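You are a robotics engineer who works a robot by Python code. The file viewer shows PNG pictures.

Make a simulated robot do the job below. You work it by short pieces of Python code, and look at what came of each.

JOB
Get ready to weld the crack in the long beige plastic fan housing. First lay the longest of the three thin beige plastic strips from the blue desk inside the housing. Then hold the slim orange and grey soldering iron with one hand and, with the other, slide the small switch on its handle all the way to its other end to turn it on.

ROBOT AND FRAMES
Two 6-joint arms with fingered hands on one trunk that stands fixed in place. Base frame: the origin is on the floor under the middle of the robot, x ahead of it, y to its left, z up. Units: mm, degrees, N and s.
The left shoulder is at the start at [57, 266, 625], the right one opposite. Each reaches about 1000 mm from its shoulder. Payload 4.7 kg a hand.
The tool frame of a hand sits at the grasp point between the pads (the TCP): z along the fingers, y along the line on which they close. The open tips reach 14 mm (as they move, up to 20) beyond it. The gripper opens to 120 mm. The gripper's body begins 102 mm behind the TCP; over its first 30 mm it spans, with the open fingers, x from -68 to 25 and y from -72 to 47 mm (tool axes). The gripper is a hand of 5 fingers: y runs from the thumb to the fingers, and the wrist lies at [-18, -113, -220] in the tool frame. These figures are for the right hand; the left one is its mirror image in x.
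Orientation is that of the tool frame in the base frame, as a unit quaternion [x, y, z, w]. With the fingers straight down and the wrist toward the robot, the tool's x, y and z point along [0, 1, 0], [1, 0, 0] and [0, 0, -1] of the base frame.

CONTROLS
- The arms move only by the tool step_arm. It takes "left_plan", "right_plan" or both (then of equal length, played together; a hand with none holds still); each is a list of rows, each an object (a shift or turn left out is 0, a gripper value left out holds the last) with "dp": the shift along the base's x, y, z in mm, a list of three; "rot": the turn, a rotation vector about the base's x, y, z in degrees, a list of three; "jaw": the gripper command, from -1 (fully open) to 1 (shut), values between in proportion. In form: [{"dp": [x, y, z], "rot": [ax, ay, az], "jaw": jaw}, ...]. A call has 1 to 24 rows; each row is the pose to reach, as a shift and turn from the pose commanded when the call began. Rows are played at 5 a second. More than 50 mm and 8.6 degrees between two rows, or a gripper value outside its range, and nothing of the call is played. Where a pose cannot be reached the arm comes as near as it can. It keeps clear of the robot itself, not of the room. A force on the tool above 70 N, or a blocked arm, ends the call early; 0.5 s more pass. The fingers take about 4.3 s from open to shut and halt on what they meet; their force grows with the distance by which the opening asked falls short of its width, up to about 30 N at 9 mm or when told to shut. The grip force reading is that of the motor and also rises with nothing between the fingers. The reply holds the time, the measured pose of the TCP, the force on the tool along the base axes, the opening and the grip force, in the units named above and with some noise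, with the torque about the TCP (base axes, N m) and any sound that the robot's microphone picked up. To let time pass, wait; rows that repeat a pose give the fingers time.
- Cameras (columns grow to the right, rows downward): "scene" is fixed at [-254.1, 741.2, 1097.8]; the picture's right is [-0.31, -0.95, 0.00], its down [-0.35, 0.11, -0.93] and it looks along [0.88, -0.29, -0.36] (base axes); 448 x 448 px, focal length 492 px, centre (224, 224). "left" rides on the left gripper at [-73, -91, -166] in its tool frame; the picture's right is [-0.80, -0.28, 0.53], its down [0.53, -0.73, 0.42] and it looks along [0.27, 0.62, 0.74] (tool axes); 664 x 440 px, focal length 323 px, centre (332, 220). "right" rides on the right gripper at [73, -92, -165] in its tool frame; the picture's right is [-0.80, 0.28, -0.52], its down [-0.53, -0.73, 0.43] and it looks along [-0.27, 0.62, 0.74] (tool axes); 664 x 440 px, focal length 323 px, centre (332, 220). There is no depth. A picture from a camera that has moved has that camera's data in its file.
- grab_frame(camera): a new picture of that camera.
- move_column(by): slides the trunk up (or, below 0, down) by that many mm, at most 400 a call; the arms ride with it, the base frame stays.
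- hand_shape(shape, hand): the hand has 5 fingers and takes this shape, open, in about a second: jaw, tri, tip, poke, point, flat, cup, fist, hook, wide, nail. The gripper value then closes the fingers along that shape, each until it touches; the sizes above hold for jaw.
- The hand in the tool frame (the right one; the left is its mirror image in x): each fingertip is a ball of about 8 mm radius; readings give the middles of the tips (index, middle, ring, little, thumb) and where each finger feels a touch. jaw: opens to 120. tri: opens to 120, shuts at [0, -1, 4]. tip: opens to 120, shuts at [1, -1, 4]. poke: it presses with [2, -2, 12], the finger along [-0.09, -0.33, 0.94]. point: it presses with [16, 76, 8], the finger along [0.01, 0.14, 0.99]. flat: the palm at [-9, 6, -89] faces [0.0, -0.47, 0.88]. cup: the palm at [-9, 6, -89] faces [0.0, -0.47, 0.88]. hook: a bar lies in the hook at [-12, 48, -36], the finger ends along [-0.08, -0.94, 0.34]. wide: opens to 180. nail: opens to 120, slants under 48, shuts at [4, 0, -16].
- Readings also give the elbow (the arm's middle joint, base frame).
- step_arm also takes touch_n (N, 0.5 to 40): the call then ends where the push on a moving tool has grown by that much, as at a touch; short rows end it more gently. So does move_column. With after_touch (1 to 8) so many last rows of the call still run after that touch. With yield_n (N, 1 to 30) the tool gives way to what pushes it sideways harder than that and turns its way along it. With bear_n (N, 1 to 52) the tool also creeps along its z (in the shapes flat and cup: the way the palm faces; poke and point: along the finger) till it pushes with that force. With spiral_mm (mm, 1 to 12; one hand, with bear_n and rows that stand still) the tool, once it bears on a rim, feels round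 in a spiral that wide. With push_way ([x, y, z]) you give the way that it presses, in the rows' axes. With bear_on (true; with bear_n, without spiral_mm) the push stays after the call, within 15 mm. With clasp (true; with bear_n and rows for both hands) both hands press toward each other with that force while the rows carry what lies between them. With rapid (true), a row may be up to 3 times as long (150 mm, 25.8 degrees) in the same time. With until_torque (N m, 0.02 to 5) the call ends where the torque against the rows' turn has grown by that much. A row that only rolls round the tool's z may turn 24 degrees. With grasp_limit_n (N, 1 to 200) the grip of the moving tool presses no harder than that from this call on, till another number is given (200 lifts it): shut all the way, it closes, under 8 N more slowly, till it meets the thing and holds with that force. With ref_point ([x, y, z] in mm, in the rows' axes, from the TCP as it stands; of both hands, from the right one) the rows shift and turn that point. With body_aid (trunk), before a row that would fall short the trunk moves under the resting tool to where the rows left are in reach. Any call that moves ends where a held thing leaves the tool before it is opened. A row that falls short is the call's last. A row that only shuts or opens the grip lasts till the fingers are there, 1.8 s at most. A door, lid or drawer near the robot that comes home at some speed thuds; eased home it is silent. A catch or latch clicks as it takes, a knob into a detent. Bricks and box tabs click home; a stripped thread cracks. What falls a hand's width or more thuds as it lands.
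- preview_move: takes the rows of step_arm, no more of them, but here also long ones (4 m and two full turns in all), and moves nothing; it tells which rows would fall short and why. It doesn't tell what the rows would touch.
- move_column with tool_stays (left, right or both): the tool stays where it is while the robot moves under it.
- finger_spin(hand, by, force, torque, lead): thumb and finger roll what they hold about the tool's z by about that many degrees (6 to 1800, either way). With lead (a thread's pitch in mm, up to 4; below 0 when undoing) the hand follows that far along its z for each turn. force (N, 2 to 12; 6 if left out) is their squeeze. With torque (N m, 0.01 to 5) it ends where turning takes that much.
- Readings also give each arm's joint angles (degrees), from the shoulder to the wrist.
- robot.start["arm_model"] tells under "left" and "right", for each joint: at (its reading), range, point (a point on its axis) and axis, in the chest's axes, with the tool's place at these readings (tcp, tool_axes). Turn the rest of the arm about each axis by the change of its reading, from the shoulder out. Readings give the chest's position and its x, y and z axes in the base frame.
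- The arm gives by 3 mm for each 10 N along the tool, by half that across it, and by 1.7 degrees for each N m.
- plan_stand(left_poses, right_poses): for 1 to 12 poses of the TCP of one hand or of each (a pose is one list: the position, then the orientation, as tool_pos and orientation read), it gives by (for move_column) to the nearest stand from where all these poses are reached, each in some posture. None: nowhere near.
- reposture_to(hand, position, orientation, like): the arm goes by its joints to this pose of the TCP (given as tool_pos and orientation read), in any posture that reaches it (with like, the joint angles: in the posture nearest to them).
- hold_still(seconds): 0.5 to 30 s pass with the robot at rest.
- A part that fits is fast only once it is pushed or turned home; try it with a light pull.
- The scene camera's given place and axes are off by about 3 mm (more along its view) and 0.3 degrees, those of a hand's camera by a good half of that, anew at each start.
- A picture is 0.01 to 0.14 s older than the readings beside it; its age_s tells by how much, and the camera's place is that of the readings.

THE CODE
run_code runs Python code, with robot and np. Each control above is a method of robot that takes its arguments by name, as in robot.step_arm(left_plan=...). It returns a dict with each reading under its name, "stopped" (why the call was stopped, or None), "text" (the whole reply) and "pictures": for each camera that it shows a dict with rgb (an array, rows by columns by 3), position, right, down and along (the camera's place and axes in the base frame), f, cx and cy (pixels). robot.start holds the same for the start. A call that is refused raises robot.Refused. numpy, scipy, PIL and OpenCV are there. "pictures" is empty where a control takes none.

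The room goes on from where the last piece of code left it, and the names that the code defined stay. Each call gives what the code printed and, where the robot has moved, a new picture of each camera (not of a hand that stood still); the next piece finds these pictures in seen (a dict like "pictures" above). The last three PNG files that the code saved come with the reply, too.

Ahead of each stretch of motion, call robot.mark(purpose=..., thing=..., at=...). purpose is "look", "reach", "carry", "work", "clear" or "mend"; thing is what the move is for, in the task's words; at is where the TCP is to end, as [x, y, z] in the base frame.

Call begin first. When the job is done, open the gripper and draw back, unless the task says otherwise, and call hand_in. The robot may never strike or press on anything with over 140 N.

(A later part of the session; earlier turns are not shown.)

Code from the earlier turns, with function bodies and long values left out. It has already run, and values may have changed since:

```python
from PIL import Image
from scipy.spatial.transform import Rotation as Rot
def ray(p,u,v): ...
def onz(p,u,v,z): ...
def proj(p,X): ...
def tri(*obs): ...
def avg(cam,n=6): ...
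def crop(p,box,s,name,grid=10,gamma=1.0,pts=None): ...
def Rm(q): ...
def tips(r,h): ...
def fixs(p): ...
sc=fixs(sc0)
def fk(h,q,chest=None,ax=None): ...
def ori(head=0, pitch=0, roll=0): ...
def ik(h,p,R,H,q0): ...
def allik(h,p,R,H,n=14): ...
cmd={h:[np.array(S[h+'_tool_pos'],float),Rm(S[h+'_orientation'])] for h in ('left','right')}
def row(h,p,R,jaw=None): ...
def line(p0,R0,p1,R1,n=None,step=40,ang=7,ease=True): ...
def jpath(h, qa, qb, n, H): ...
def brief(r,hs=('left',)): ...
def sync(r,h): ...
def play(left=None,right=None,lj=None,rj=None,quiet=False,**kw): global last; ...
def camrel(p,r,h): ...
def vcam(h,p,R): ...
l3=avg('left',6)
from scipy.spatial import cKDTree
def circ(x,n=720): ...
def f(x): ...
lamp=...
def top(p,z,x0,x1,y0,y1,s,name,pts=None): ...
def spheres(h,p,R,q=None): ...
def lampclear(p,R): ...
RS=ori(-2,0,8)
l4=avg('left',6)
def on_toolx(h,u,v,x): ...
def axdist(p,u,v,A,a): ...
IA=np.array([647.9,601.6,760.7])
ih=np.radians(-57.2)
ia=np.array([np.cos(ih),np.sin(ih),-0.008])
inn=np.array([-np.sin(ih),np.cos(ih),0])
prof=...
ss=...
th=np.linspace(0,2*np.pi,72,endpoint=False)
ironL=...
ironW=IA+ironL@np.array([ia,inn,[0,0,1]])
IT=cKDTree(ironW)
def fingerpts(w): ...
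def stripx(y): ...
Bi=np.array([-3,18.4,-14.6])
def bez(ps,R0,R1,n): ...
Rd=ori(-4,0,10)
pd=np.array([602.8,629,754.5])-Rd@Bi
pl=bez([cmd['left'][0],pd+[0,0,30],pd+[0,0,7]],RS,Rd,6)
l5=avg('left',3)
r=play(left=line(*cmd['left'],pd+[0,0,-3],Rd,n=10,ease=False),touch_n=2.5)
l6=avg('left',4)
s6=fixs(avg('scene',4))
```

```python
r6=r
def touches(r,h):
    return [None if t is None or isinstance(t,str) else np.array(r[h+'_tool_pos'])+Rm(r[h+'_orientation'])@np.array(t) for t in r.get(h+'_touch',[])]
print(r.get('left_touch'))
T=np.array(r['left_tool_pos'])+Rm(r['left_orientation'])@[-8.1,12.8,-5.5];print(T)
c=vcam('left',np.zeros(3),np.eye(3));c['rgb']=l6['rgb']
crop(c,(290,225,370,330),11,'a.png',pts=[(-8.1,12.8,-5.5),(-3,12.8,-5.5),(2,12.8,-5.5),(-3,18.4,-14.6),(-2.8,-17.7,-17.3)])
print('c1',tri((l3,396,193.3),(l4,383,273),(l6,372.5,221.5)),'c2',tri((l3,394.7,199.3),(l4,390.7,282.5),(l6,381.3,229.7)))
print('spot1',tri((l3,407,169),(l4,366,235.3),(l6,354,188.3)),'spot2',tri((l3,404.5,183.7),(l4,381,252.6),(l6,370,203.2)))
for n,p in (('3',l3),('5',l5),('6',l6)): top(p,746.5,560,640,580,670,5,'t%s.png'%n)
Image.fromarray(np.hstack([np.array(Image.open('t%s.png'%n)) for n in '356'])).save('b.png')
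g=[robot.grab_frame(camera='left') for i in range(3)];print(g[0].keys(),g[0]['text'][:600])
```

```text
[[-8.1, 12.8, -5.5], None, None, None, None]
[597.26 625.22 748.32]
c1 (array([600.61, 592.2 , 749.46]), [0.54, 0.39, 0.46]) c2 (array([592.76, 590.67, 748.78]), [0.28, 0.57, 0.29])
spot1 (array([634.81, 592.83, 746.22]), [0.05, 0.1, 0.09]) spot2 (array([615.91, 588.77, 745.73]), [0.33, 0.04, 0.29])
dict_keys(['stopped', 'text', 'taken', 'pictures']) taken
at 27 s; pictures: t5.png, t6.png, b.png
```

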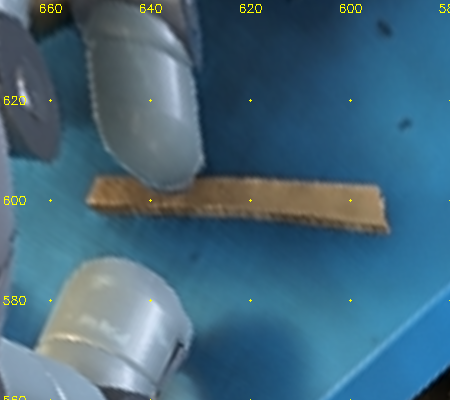

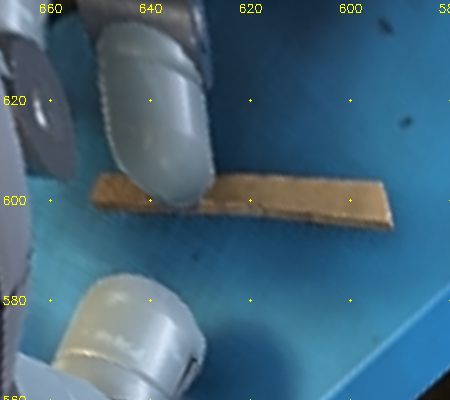

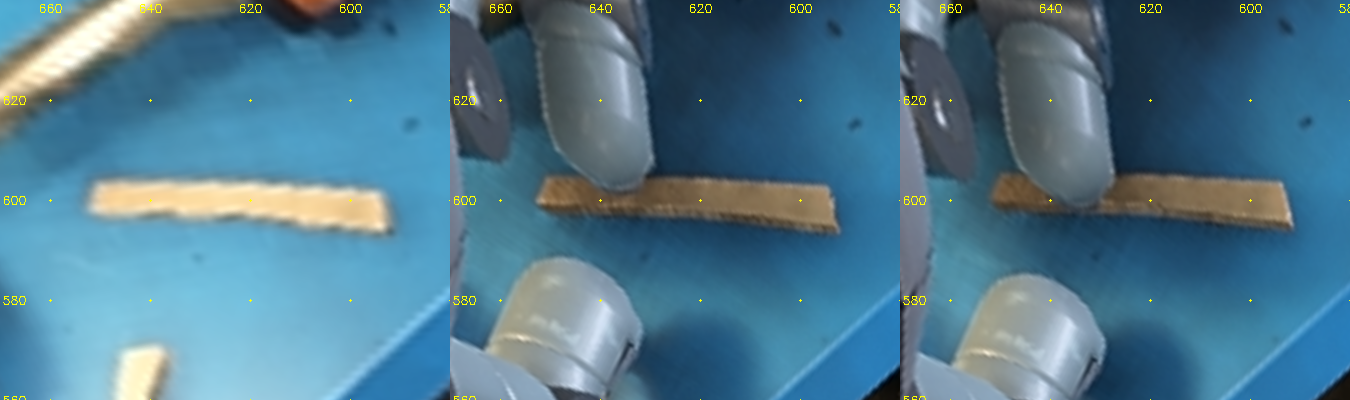

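View /workdir/runs/start0/a.png

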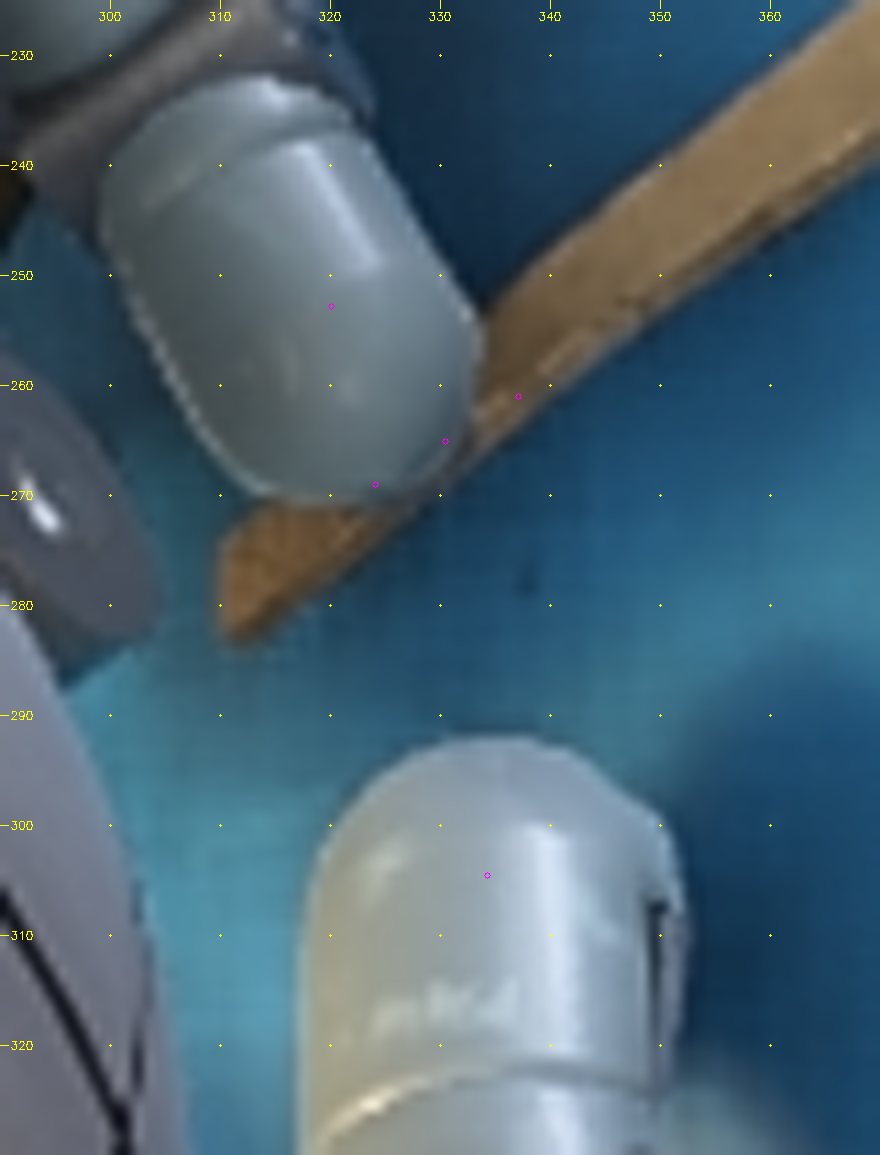

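```python
NC=np.array([-8.1,12.8,-5.5]);NM=np.array([-3,12.8,-5.5])
def farx(y): return np.interp(y,[593,624,652],[603.3,605,605])
for y in (600,606,614,622,630,638,644):
    o=[]
    for hd,pi,ro in ((-4,0,10),(-4,5,10),(-15,5,12),(-22,5,14),(10,5,8)):
        R=ori(hd,pi,ro);p=np.array([farx(y)+1.5+5*abs(np.sin(np.radians(hd+4))),y,0])-R@NM;p[2]=746.1-(R@NC)[2]
        o.append((float(round(IT.query(p+fingerpts(18.6)@R.T)[0].min()-8.5,1)),float(lampclear(p,R)[0])))
    print(y,o)
p,R=np.array(r6['left_tool_pos']),Rm(r6['left_orientation'])
print(IT.query(p+fingerpts(18.6)@R.T)[0]-8.5)
crop(l6,(240,100,400,300),5,'a.png',grid=20,pts=np.vstack([p+fingerpts(18.6)@R.T,ironW[::97]]))
```

```text
600 [(0.3, 49.6), (2.7, 51.6), (5.4, 37.5), (7.4, 29.1), (-1.4, 61.0)]
606 [(-3.0, 44.0), (-0.6, 46.8), (1.9, 32.7), (3.7, 24.7), (-4.0, 56.0)]
614 [(-5.8, 36.8), (-2.8, 40.3), (-2.0, 26.6), (-0.3, 19.3), (-1.6, 49.6)]
622 [(-3.3, 29.5), (-0.2, 34.3), (-1.9, 20.9), (-1.6, 14.0), (-1.2, 43.4)]
630 [(-3.5, 22.4), (-1.5, 28.9), (0.3, 15.6), (0.6, 9.7), (-4.6, 37.4)]
638 [(-6.9, 15.6), (-5.2, 23.7), (-3.6, 11.0), (-2.3, 6.2), (-7.9, 32.0)]
644 [(-7.8, 10.7), (-7.9, 20.0), (-6.6, 8.1), (-5.4, 4.0), (-8.1, 28.3)]
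[10.53  8.65  6.98  5.57  4.48  3.79  3.79  3.89  4.72  6.19  7.68  7.67
  7.46  8.11]
at 27 s; pictures: a.png
```

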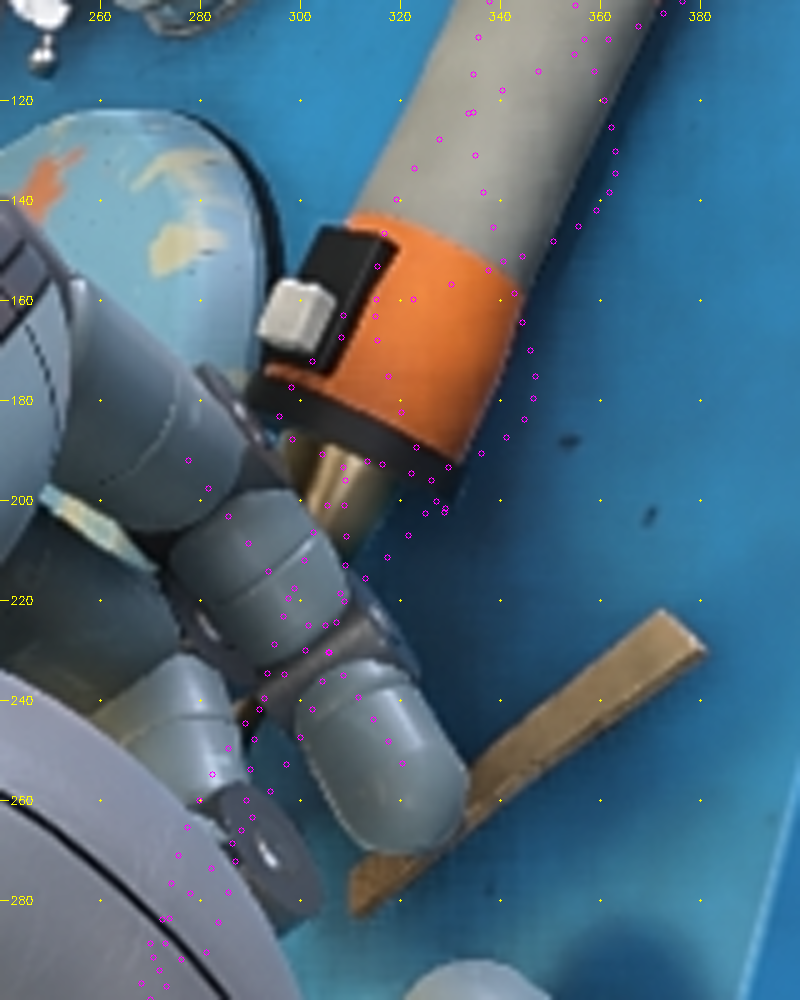

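```python
Rd2=ori(-4,3,10)
n0=cmd['left'][0]+cmd['left'][1]@NC
n1=n0+[3.3,-1.5,0]
robot.mark(purpose='work',thing='longest thin beige plastic strip',at=[float(x) for x in n1+[-14,-9,0]-Rd2@NC])
r=play(left=[(n0+[0.5,0,2.5]-Rd@NC,Rd),(n1+[0,0,2.2]-Rd2@NC,Rd2),(n1+[0,0,0.3]-Rd2@NC,Rd2)])
print(touches(r,'left'))
p=cmd['left'][0]
r=play(left=[(p,Rd2)]*3+line(p,Rd2,p+[-14,-9,0],Rd2,n=7),bear_n=2.5)
print(r['text'][-500:]);print(r.get('left_touch'),touches(r,'left'))
l7=avg('left',4);r7=r
top(l7,747.5,540,650,560,680,7,'a.png',pts=[t for t in touches(r,'left') if t is not None])
```

```text
t 27.8 stopped None chest [4.9, 3.1, 1221.8]
left pos [588.0, 633.5, 743.3] q [0.726, 0.682, 0.08, -0.042] F [-1.4, 0.2, 0.5] T [-0.01, -0.02, 0.01] w 18.1 g 0.0 J [4.6, 51.4, 0.0, 89.3, 44.0, -53.5, -4.0]
[array([599.62, 624.58, 747.94]), None, None, None, None]
t 30.4 stopped None chest [4.8, 2.9, 1221.7]
left pos [575.8, 624.9, 742.4] q [0.727, 0.681, 0.079, -0.041] F [0.4, 0.1, 1.2] T [-0.03, -0.03, 0.0] w 19.2 g 0.1 J [2.5, 51.6, 0.0, 92.3, 42.9, -53.4, -1.8]
right_width: 119.8
right_grasp_force: 0.1
right_shape: jaw
right_fingertips: [[6.7, 67.4, 3.8], [-13.2, 68.0, 5.2], [-33.1, 68.5, 0.1], [-51.1, 67.9, -22.4], [0.1, -68.8, 2.9]]
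right_joint angles: [122.4, 8.9, 0.0, 32.8, 13.9, -114.3, 24.8]
right_elbow: [427.2, -122.2, 1476.5]
left joints allow a turn about the tool's z of: [130.0, -120.0]
trunk travel left (down, up): [-698.0, 242.0]
chest position: [4.8, 2.9, 1221.7]
chest axes: [[1.0, 0.0, -0.0037], [0.0, 1.0, -0.0025], [0.0037, 0.0025, 1.0]]
[[-7.5, 19.2, -7.1], None, None, None, None] [array([594.06, 615.01, 749.03]), None, None, None, None]
at 30 s; pictures: scene, left, a.png
```

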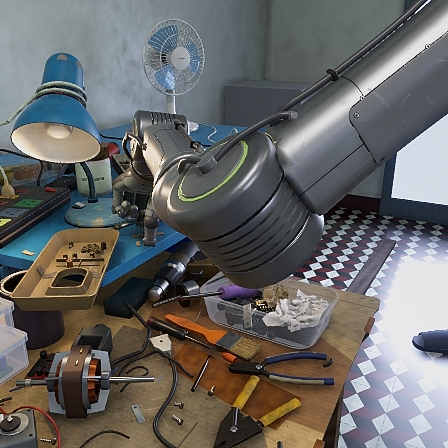

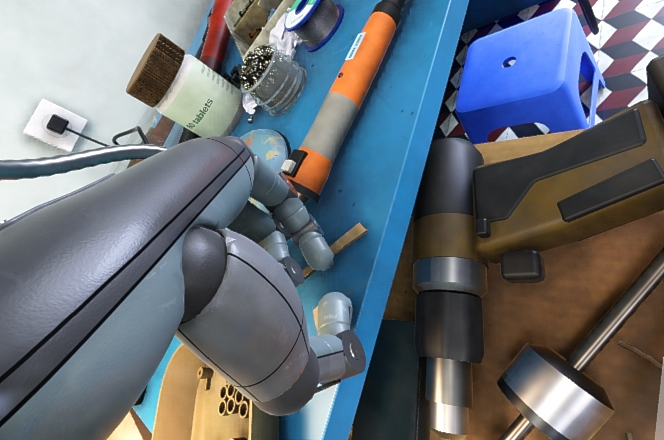

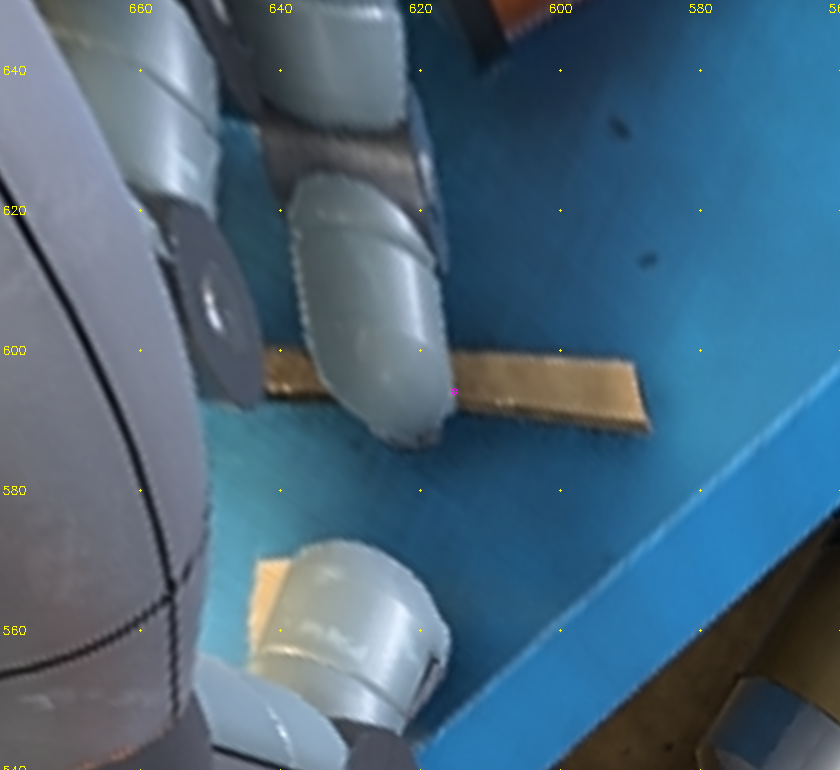

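```python
def farx(y): return np.interp(y,[589,616,645],[597.8,599.2,600])
NT=np.array([-3,11.5,-5.5])
for y in (598,602,606,610,614,618,624):
    o=[]
    for hd,pi,ro in ((-5,4,3),(-5,4,6),(-10,4,6),(-10,4,9),(-15,4,8)):
        R=ori(hd,pi,ro);p=np.array([farx(y)+2+5*abs(np.sin(np.radians(hd+4))),y,0])-R@NT;p[2]=746.3-(R@NC)[2]
        o.append((float(round(IT.query(p+fingerpts(18.6)@R.T)[0].min()-8.5,1)),float(lampclear(p,R)[0])))
    print(y,o)
c['rgb']=l7['rgb']
crop(c,(290,215,375,330),10,'a.png',pts=[(-7.5,19.2,-7.1),(-3,12.8,-5.5),(-3,9,-5.5),(-3,18.4,-14.6),(-2.8,-17.7,-17.3)])
print(r7['left_fingertips'])
```

```text
598 [(4.2, 31.9), (5.1, 41.6), (6.2, 30.8), (7.1, 40.7), (8.0, 26.6)]
602 [(2.1, 28.8), (2.9, 38.2), (3.9, 27.6), (4.8, 37.4), (5.6, 23.6)]
606 [(0.2, 25.7), (0.9, 34.9), (1.8, 24.5), (2.7, 34.1), (3.4, 20.6)]
610 [(-0.8, 22.8), (-0.5, 31.7), (-0.0, 21.6), (0.7, 30.9), (1.3, 17.8)]
614 [(-0.5, 19.9), (-0.7, 28.5), (-0.7, 18.7), (-0.4, 27.8), (-0.1, 14.9)]
618 [(1.0, 17.0), (0.5, 25.5), (-0.2, 15.8), (-0.4, 24.8), (-0.4, 12.2)]
624 [(2.4, 12.9), (2.9, 21.1), (2.2, 11.8), (1.5, 20.5), (1.0, 8.4)]
[[-3.1, 18.2, -15.4], [9.6, -4.9, -56.0], [30.4, -9.1, -66.8], [42.4, -10.3, -74.0], [-2.8, -17.7, -17.3]]
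at 30 s; pictures: a.png
```

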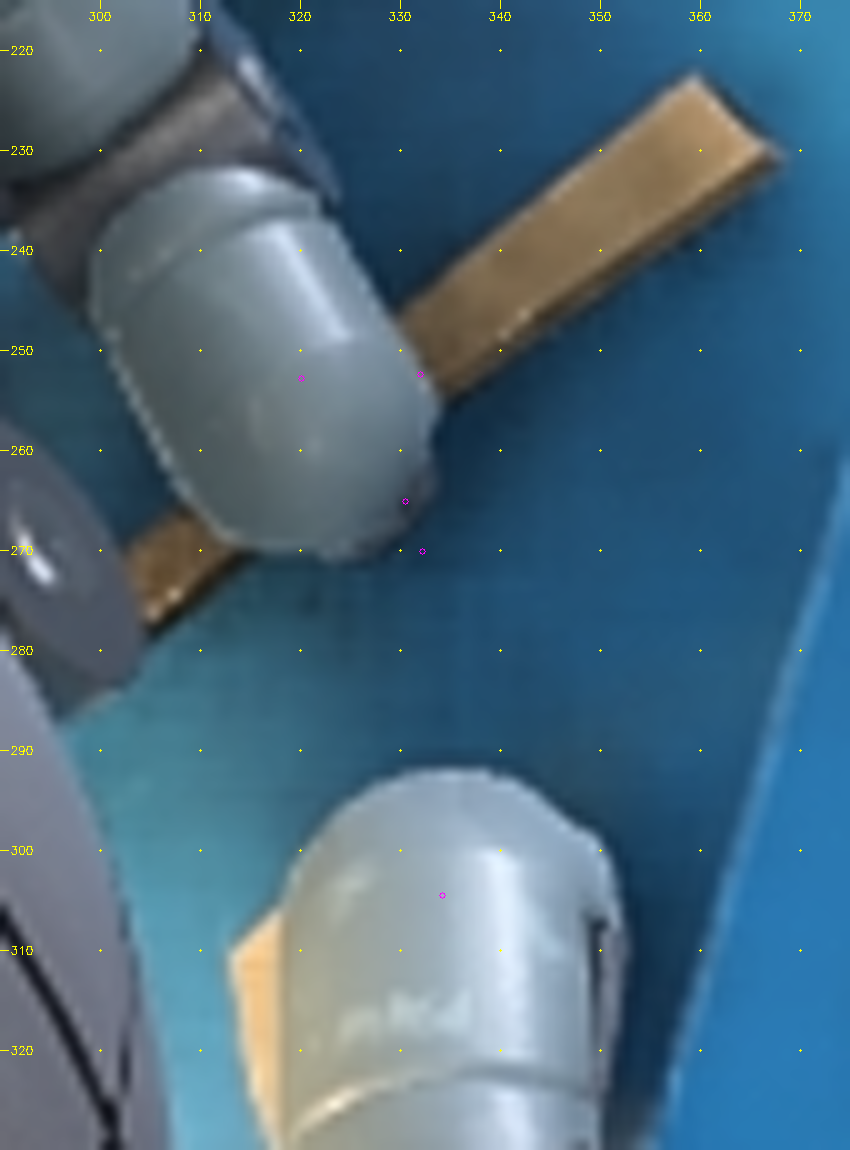

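```python
Rg=ori(-8,3,6)
y=604
pg=np.array([farx(y)+2.2,y,0])-Rg@NT;pg[2]=746.3-(Rg@NC)[2]
p0=cmd['left'][0]
pl=bez([p0,p0+[0,0,9],pg+[-1,0,10],pg+[0,0,3]],cmd['left'][1],Rg,6)
for p,R in pl+[(pg,Rg)]: print(p,round(IT.query(p+fingerpts(18.6)@R.T)[0].min()-8.5,1),lampclear(p,R)[0])
robot.mark(purpose='reach',thing='longest thin beige plastic strip',at=[float(x) for x in pg])
r=play(left=pl)
r=play(left=line(*cmd['left'],pg+[0,0,-3],Rg,n=7,ease=False),touch_n=3)
print(r.get('left_touch'),touches(r,'left'))
l8=avg('left',4);r8=r
top(l8,747.5,540,650,560,680,7,'a.png',pts=[t for t in touches(r,'left') if t is not None])
```

```text
[576.42 624.17 745.43] 12.0 32.6
[578.78 621.41 748.08] 11.8 31.1
[582.61 616.99 749.21] 9.6 31.9
[586.56 612.57 748.48] 7.0 34.2
[589.21 609.81 746.4 ] 5.0 31.6
[590.17 609.08 744.01] 3.6 28.8
[590.17 609.08 741.01] 2.1 28.6
t 32.1 stopped None chest [5.1, 3.1, 1221.8]
left pos [590.0, 610.7, 741.0] q [0.754, 0.654, 0.059, -0.016] F [-0.3, 0.5, 0.5] T [0.01, 0.02, -0.01] w 18.1 g 0.1 J [4.8, 51.1, 0.0, 89.2, 50.7, -53.5, -9.3]
t 34.2 stopped stopped in row 7 (left hand): the force on the tool changed by as much as was asked; the commanded pose now lies on the row's line, as far along as the tool got chest [5.1, 2.9, 1221.8]
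left pos [590.0, 609.9, 738.6] q [0.754, 0.654, 0.058, -0.016] F [0.3, 0.3, 1.5] T [-0.01, 0.0, 0.03] w 18.3 g 0.1 J [4.8, 50.9, 0.0, 88.8, 50.8, -53.2, -9.6]
[[-8.2, 13.0, -6.4], None, None, None, [-5.4, -17.0, -7.5]] [array([601.29, 599.32, 744.74]), None, None, None, array([571.96, 606.28, 744.58])]
at 34 s; pictures: scene, left, a.png
```

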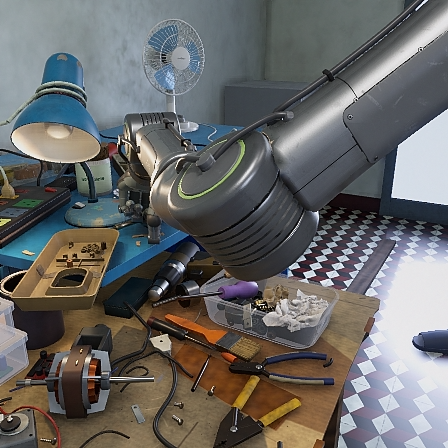

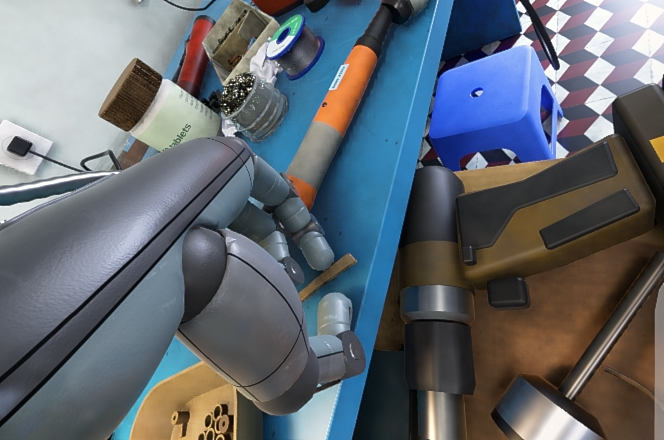

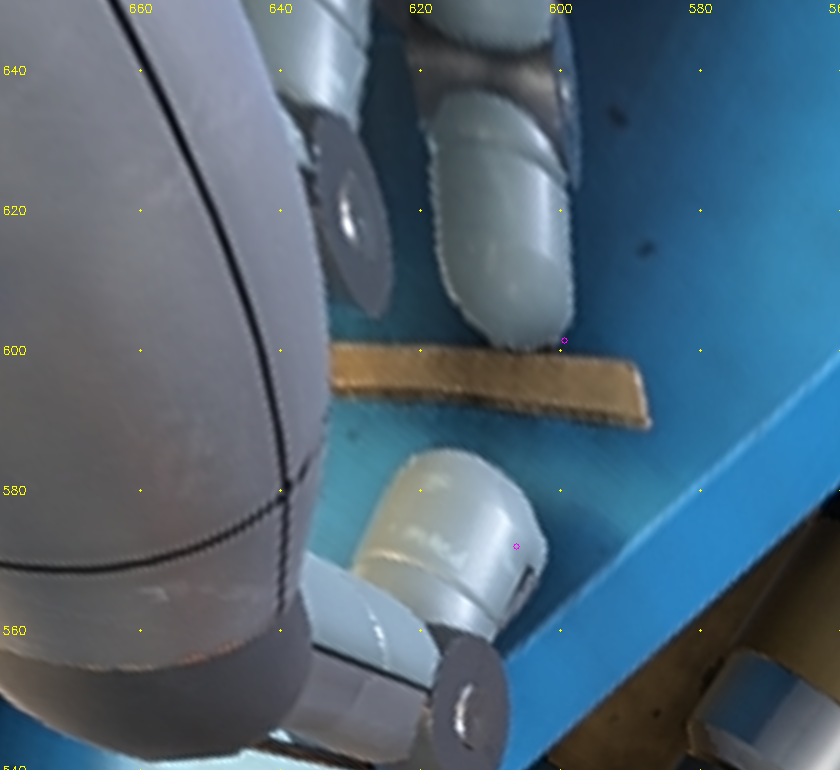

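```python
p,R=cmd['left']
r=play(left=[(p,R)]*3,lj=1,grasp_limit_n=5,bear_n=3)
print(r.get('left_touch'),touches(r,'left'),r['left_fingertips'])
l9=avg('left',4);r9=r
crop(l9,(270,200,410,360),6,'a.png',grid=20)
```

```text
t 36.2 stopped None chest [4.9, 2.7, 1221.8]
left pos [590.0, 609.9, 738.2] q [0.754, 0.654, 0.059, -0.016] F [1.1, 0.3, 3.5] T [-0.03, 0.03, -0.01] w 3.1 g 4.8 J [4.8, 50.9, 0.0, 88.7, 50.7, -53.1, -9.7]
[[-2.5, 2.5, -8.7], None, None, None, [-0.1, -5.7, -8.1]] [array([591.53, 606.2 , 746.69]), None, None, None, array([583.8 , 609.8 , 745.93])] [[-4.6, 8.7, -15.0], [10.0, -4.6, -66.0], [27.9, -8.4, -74.2], [43.1, -7.8, -80.8], [-2.6, -12.3, -17.2]]
at 36 s; pictures: scene, left, a.png
```

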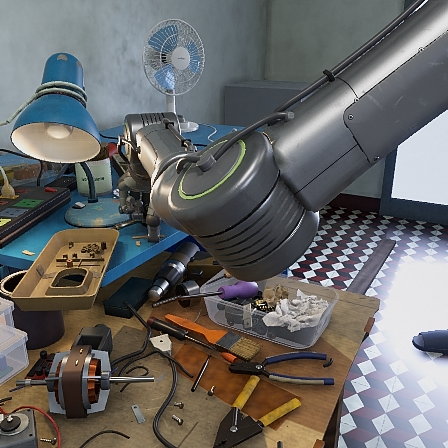

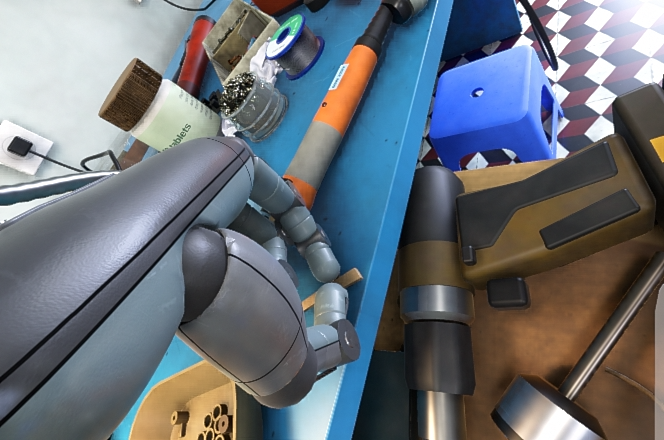

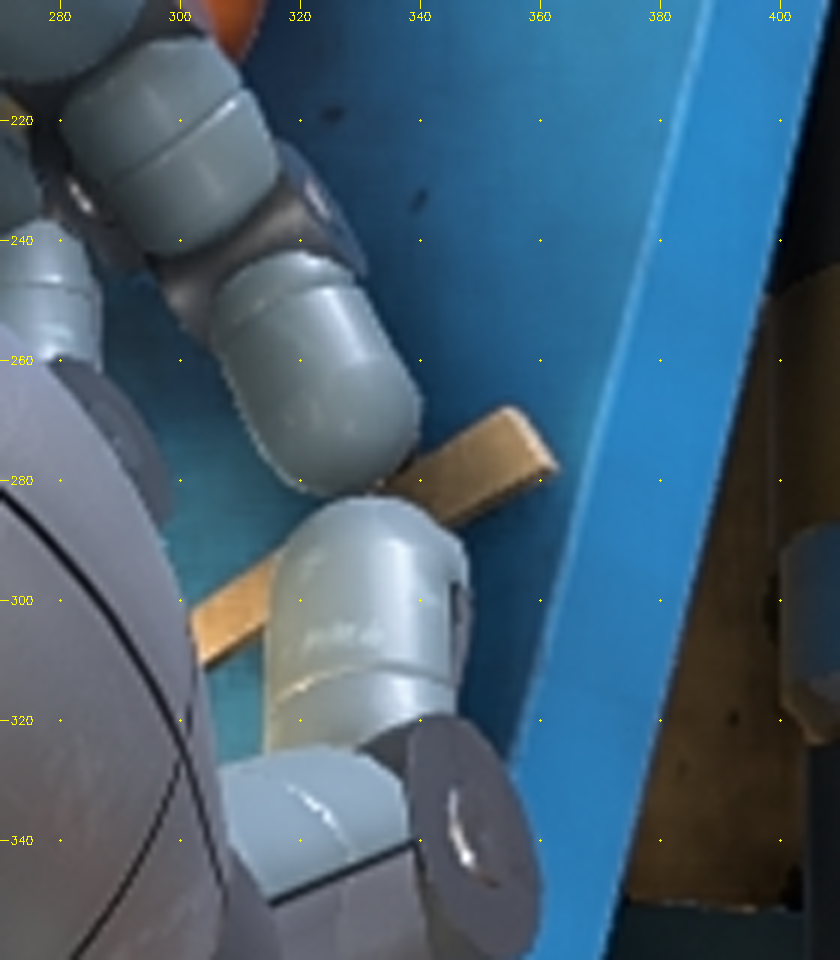

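```python
p0,R0=cmd['left']
up=[(p0+[-1*k,0,8*k],R0) for k in (1,2,3)]
Rp=ori(-13,5,1)
pl=bez([up[-1][0],(575,606,800),(450,590,788),(450,690,788),(478,745,786)],R0,Rp,15)
# keep the lean until the wrist is past the shade
pl=[(p,ori(-8-5*s,3+2*s,6-5*s**3)) for (p,_),s in zip(pl,np.linspace(1/15,1,15))]
cl=[lampclear(*a)[0] for a in up+pl]
for a,c_ in zip(up+pl,cl): print(a[0],c_)
assert min(cl)>20
robot.mark(purpose='carry',thing='longest thin beige plastic strip',at=[510,738,745])
r=play(left=up+pl)
print(r.get('left_touch'))
l10=avg('left',5);r10=r;s10=fixs(avg('scene',4))
crop(l10,(220,100,520,440),3,'a.png',grid=20)
```

```text
[589.  609.9 746.2] 29.7
[588.  609.9 754.2] 31.2
[587.  609.9 762.2] 27.0
[583.54 609.09 768.43] 24.4
[576.43 608.11 774.52] 22.6
[565.33 607.45 779.82] 22.0
[550.7  607.9  783.97] 23.4
[533.7  610.36 786.84] 26.8
[515.93 615.65 788.5 ] 26.9
[499.11 624.3  789.19] 25.7
[484.8 636.4 789.2] 24.9
[474.09 651.55 788.8 ] 27.6
[467.5  668.86 788.25] 34.1
[464.91 687.1  787.68] 39.7
[465.7  704.92 787.16] 42.9
[468.87 721.06 786.72] 44.3
[473.33 734.59 786.34] 45.6
[478. 745. 786.] 48.7
t 40.4 stopped None chest [4.0, 3.4, 1221.2]
left pos [478.0, 745.7, 784.2] q [0.78, 0.624, 0.032, 0.028] F [-0.4, 0.3, -0.7] T [0.03, 0.03, 0.01] w 2.5 g 5.0 J [-10.3, 71.4, 0.0, 77.4, 101.6, -40.9, -43.6]
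[[0.3, 2.5, -8.1], None, None, None, [0.8, -6.1, -8.4]]
at 40 s; pictures: scene, left, a.png
```

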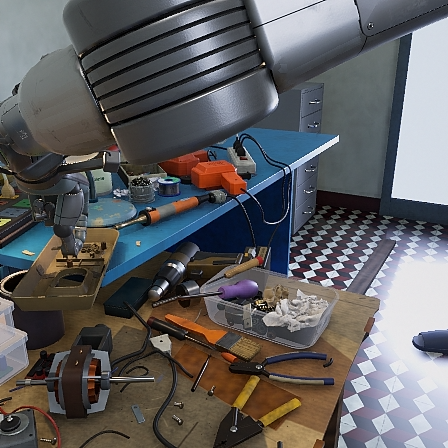

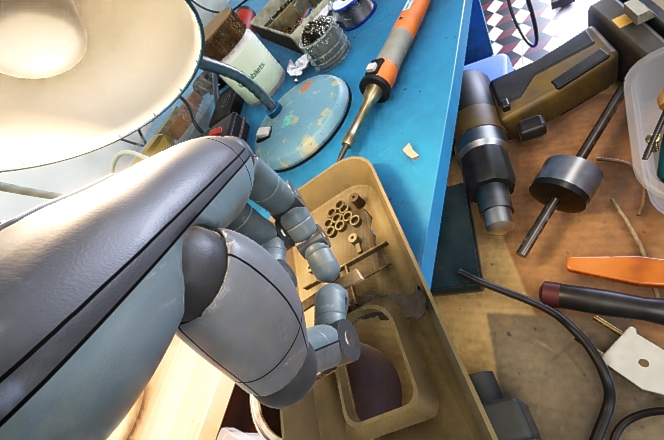

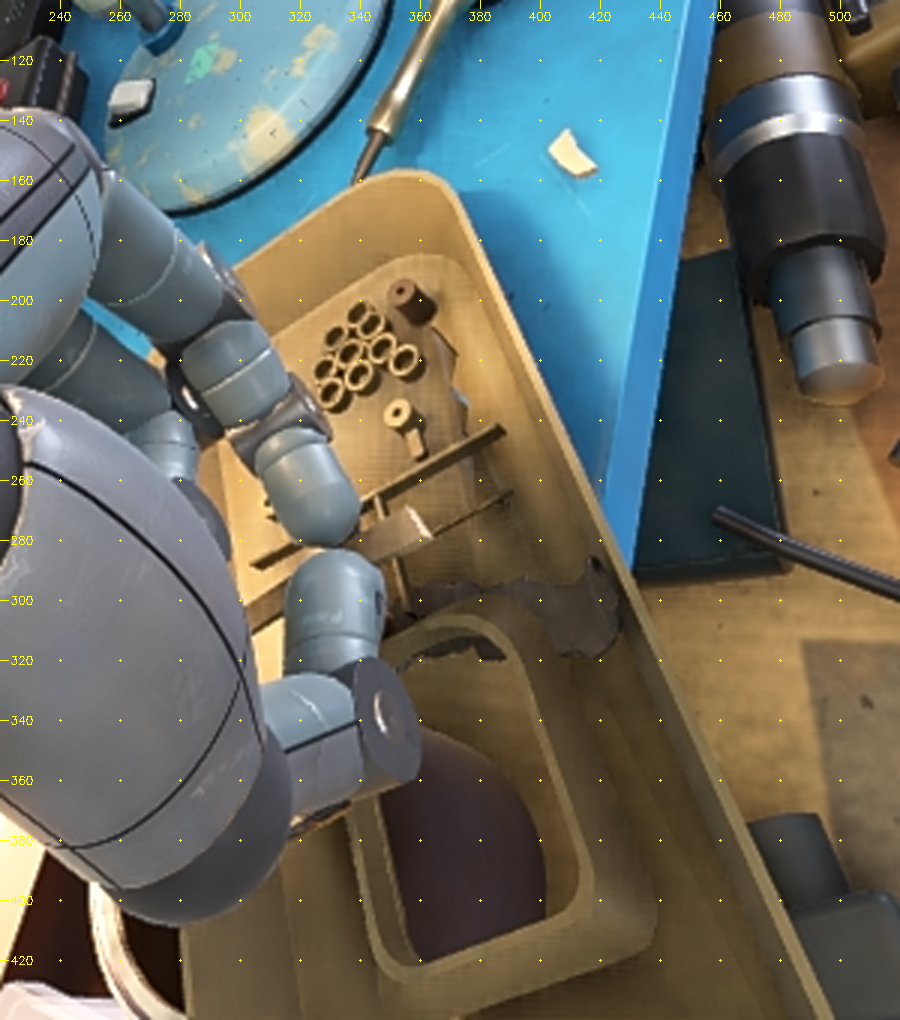

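```python
print('dark post top',tri((sc,103.5,242.7),(l10,354,197),(l4,272.5,418)))
print('small post top',tri((sc,92.3,253),(l10,353,237)))
print('rib1 right end top',tri((sc,104,258.6),(l10,386,241)),'bottom',tri((sc,104,261),(l10,389,244.5)))
print('rib1 left end bottom',tri((sc,56.5,261.8),(l10,306,289.5)))
print('rib2 right',tri((sc,100,265.5),(l10,390.5,264)))
print('collar far right top',tri((sc,87,269.7),(l10,385,307.5)))
print('collar near right top',tri((sc,81,286.3),(l10,414,402)))
print('collar near left top',tri((sc,50.5,287),(l10,350,422)))
print('far left post',tri((sc,71,242),(l4,224,403)))
print('tube',tri((sc,97.5,250.7),(l10,354.5,219)),tri((sc,84,250.5),(l10,330.5,230)))
print('red post',onz(sc,69.5,260.5,759),onz(sc,70,266.5,747),'posts',onz(sc,65.3,254,754),onz(sc,74.7,253.3,754))
print('rim',[onz(sc,*uv,773) for uv in [(118,236),(96,293),(90,228.5),(50,240),(12,295)]],[onz(l10,*uv,773) for uv in [(373,166),(470,385),(320,175),(281,420)]])
top(l10,748,380,620,660,840,5,'a.png')
crop(s10,(20,200,130,310),9,'b.png',pts=tips(r10,'left')[[0,4]])
crop(l10,(0,0,330,220),3,'c.png',grid=0,pts=lamp[:60])
```

```text
dark post top (array([555.23, 701.24, 759.21]), [1.66, 0.24, 1.45])
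small post top (array([528.77, 722.17, 752.98]), [0.8, 0.8])
rib1 right end top (array([506.66, 704.96, 749.91]), [0.51, 0.51]) bottom (array([505.28, 705.29, 746.2 ]), [0.39, 0.39])
rib1 left end bottom (array([526.29, 780.08, 746.82]), [0.97, 0.97])
rib2 right (array([491.95, 713.26, 745.46]), [0.77, 0.77])
collar far right top (array([464.02, 733.61, 754.3 ]), [0.02, 0.02])
collar near right top (array([410.3 , 747.06, 755.8 ]), [2.1, 2.1])
collar near left top (array([423.51, 787.71, 754.5 ]), [0.68, 0.68])
far left post (array([584.48, 754.56, 755.74]), [1.61, 1.61])
tube (array([547.34, 712.76, 747.81]), [0.83, 0.83]) (array([557.81, 734.94, 747.03]), [1.1, 1.1])
red post [496.44 758.23 759.  ] [499.57 758.71 747.  ] posts [535.71 764.39 754.  ] [533.74 749.44 754.  ]
rim [array([540.48, 676.  , 773.  ]), array([349.85, 726.79, 773.  ]), array([590.83, 719.19, 773.  ]), array([558.34, 786.28, 773.  ]), array([378.98, 832.99, 773.  ])] [array([551.72, 673.8 , 773.  ]), array([397.18, 717.71, 773.  ]), array([591.84, 710.37, 773.  ]), array([442.36, 819.55, 773.  ])]
at 40 s; pictures: a.png, b.png, c.png
```

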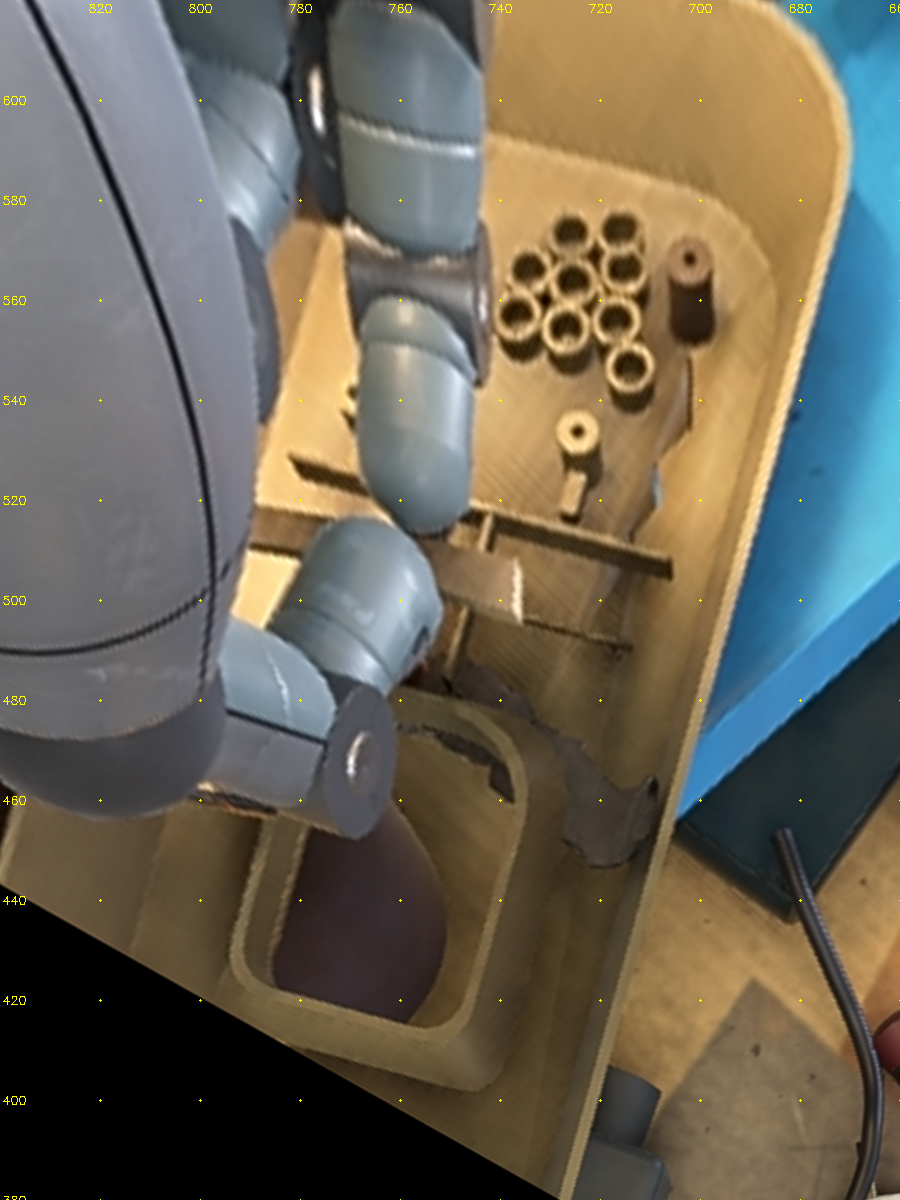

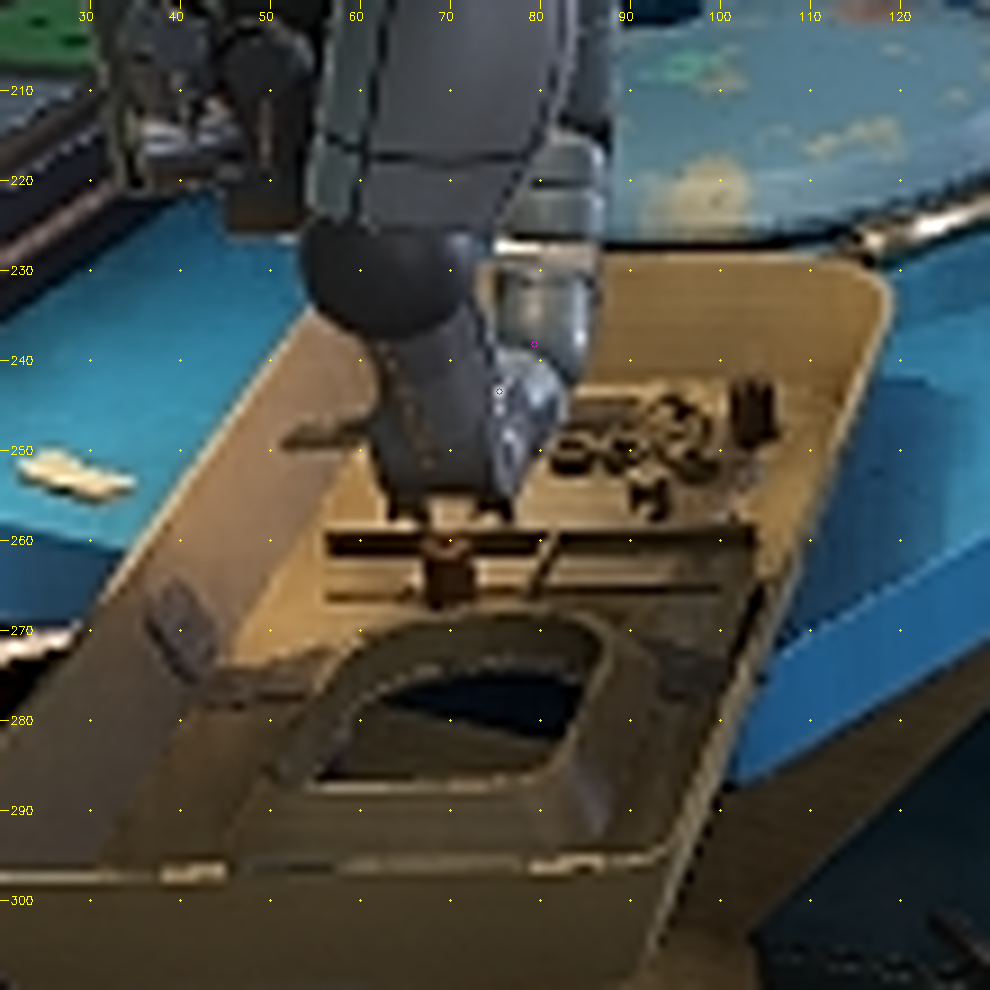

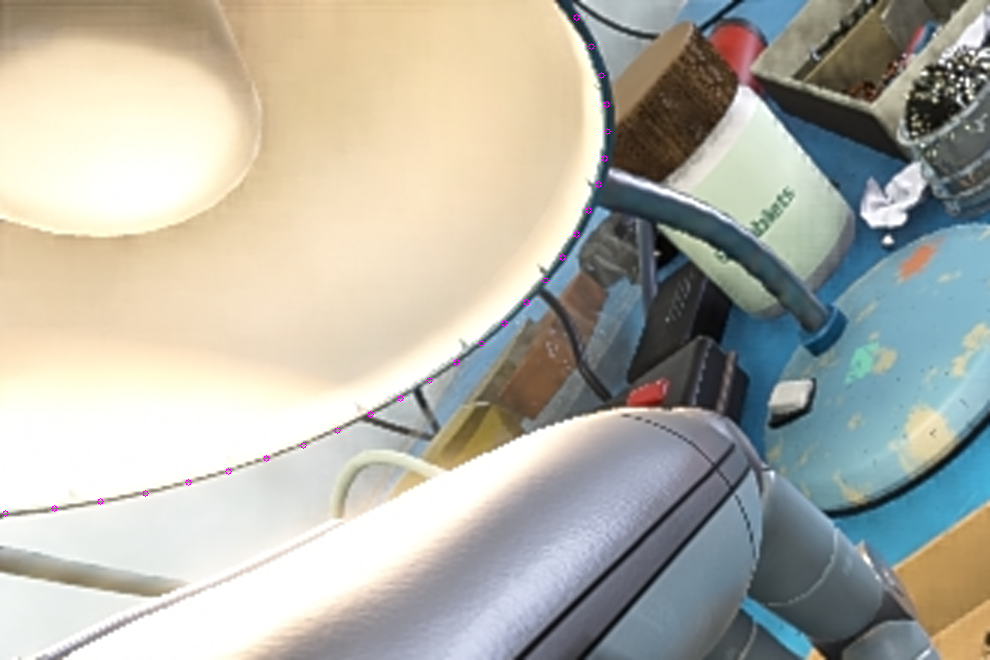

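```python
p,R=np.array(r10['left_tool_pos']),Rm(r10['left_orientation'])
e0=R.T@(onz(l10,360,274,794)-p);e1=R.T@(onz(s10,51.5,249,793.5)-p);print(e0,e1)
Lh=np.array([.966,-.259,0]);Wh=np.array([.259,.966,0])
sm=np.array([(e0[0]+e1[0])/2,-2.2,-7])
Rq=ori(-14,4,1)
pq=Lh*297.5+Wh*845+[0,0,750.3]-Rq@sm;print(pq)
p0=cmd['left'][0]
pl=bez([p0,pq+[0,0,32],pq+[0,0,8]],cmd['left'][1],Rq,6)
print([lampclear(*a)[0] for a in pl])
robot.mark(purpose='carry',thing='longest thin beige plastic strip',at=[float(x) for x in pq])
r=play(left=pl)
r=play(left=line(*cmd['left'],pq+[0,0,-5],Rq,n=9,ease=False),touch_n=2)
print(r.get('left_touch'),touches(r,'left'))
l11=avg('left',4);r11=r;s11=fixs(avg('scene',4))
crop(l11,(250,180,450,380),5,'a.png',grid=20,gamma=.8)
crop(s11,(20,200,130,310),9,'b.png',gamma=.8)
```

```text
[-21.1   -5.23 -10.59] [ 32.93 -14.63 -10.07]
[507.45 732.95 743.37]
[np.float64(44.8), np.float64(40.9), np.float64(38.8), np.float64(39.8), np.float64(43.2), np.float64(47.3)]
t 42.0 stopped None chest [4.1, 3.2, 1221.2]
left pos [506.8, 733.3, 750.3] q [0.785, 0.618, 0.028, 0.025] F [0.2, 0.0, -0.4] T [-0.04, -0.03, 0.01] w 2.5 g 5.2 J [-3.1, 64.7, 0.0, 72.3, 93.8, -45.5, -44.5]
t 43.6 stopped stopped in row 5 (left hand): the force on the tool changed by as much as was asked; the commanded pose now lies on the row's line, as far along as the tool got chest [4.1, 3.2, 1221.1]
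left pos [506.3, 734.2, 745.1] q [0.785, 0.618, 0.028, 0.025] F [-0.6, -0.2, 1.2] T [-0.03, 0.0, 0.01] w 2.5 g 5.1 J [-3.0, 64.2, 0.0, 71.8, 93.8, -45.6, -45.0]
[[0.3, 2.1, -7.7], None, None, None, [1.8, -9.5, -7.6]] [array([507.83, 734.03, 752.94]), None, None, None, array([496.94, 738.21, 752.  ])]
at 44 s; pictures: scene, left, a.png, b.png
```

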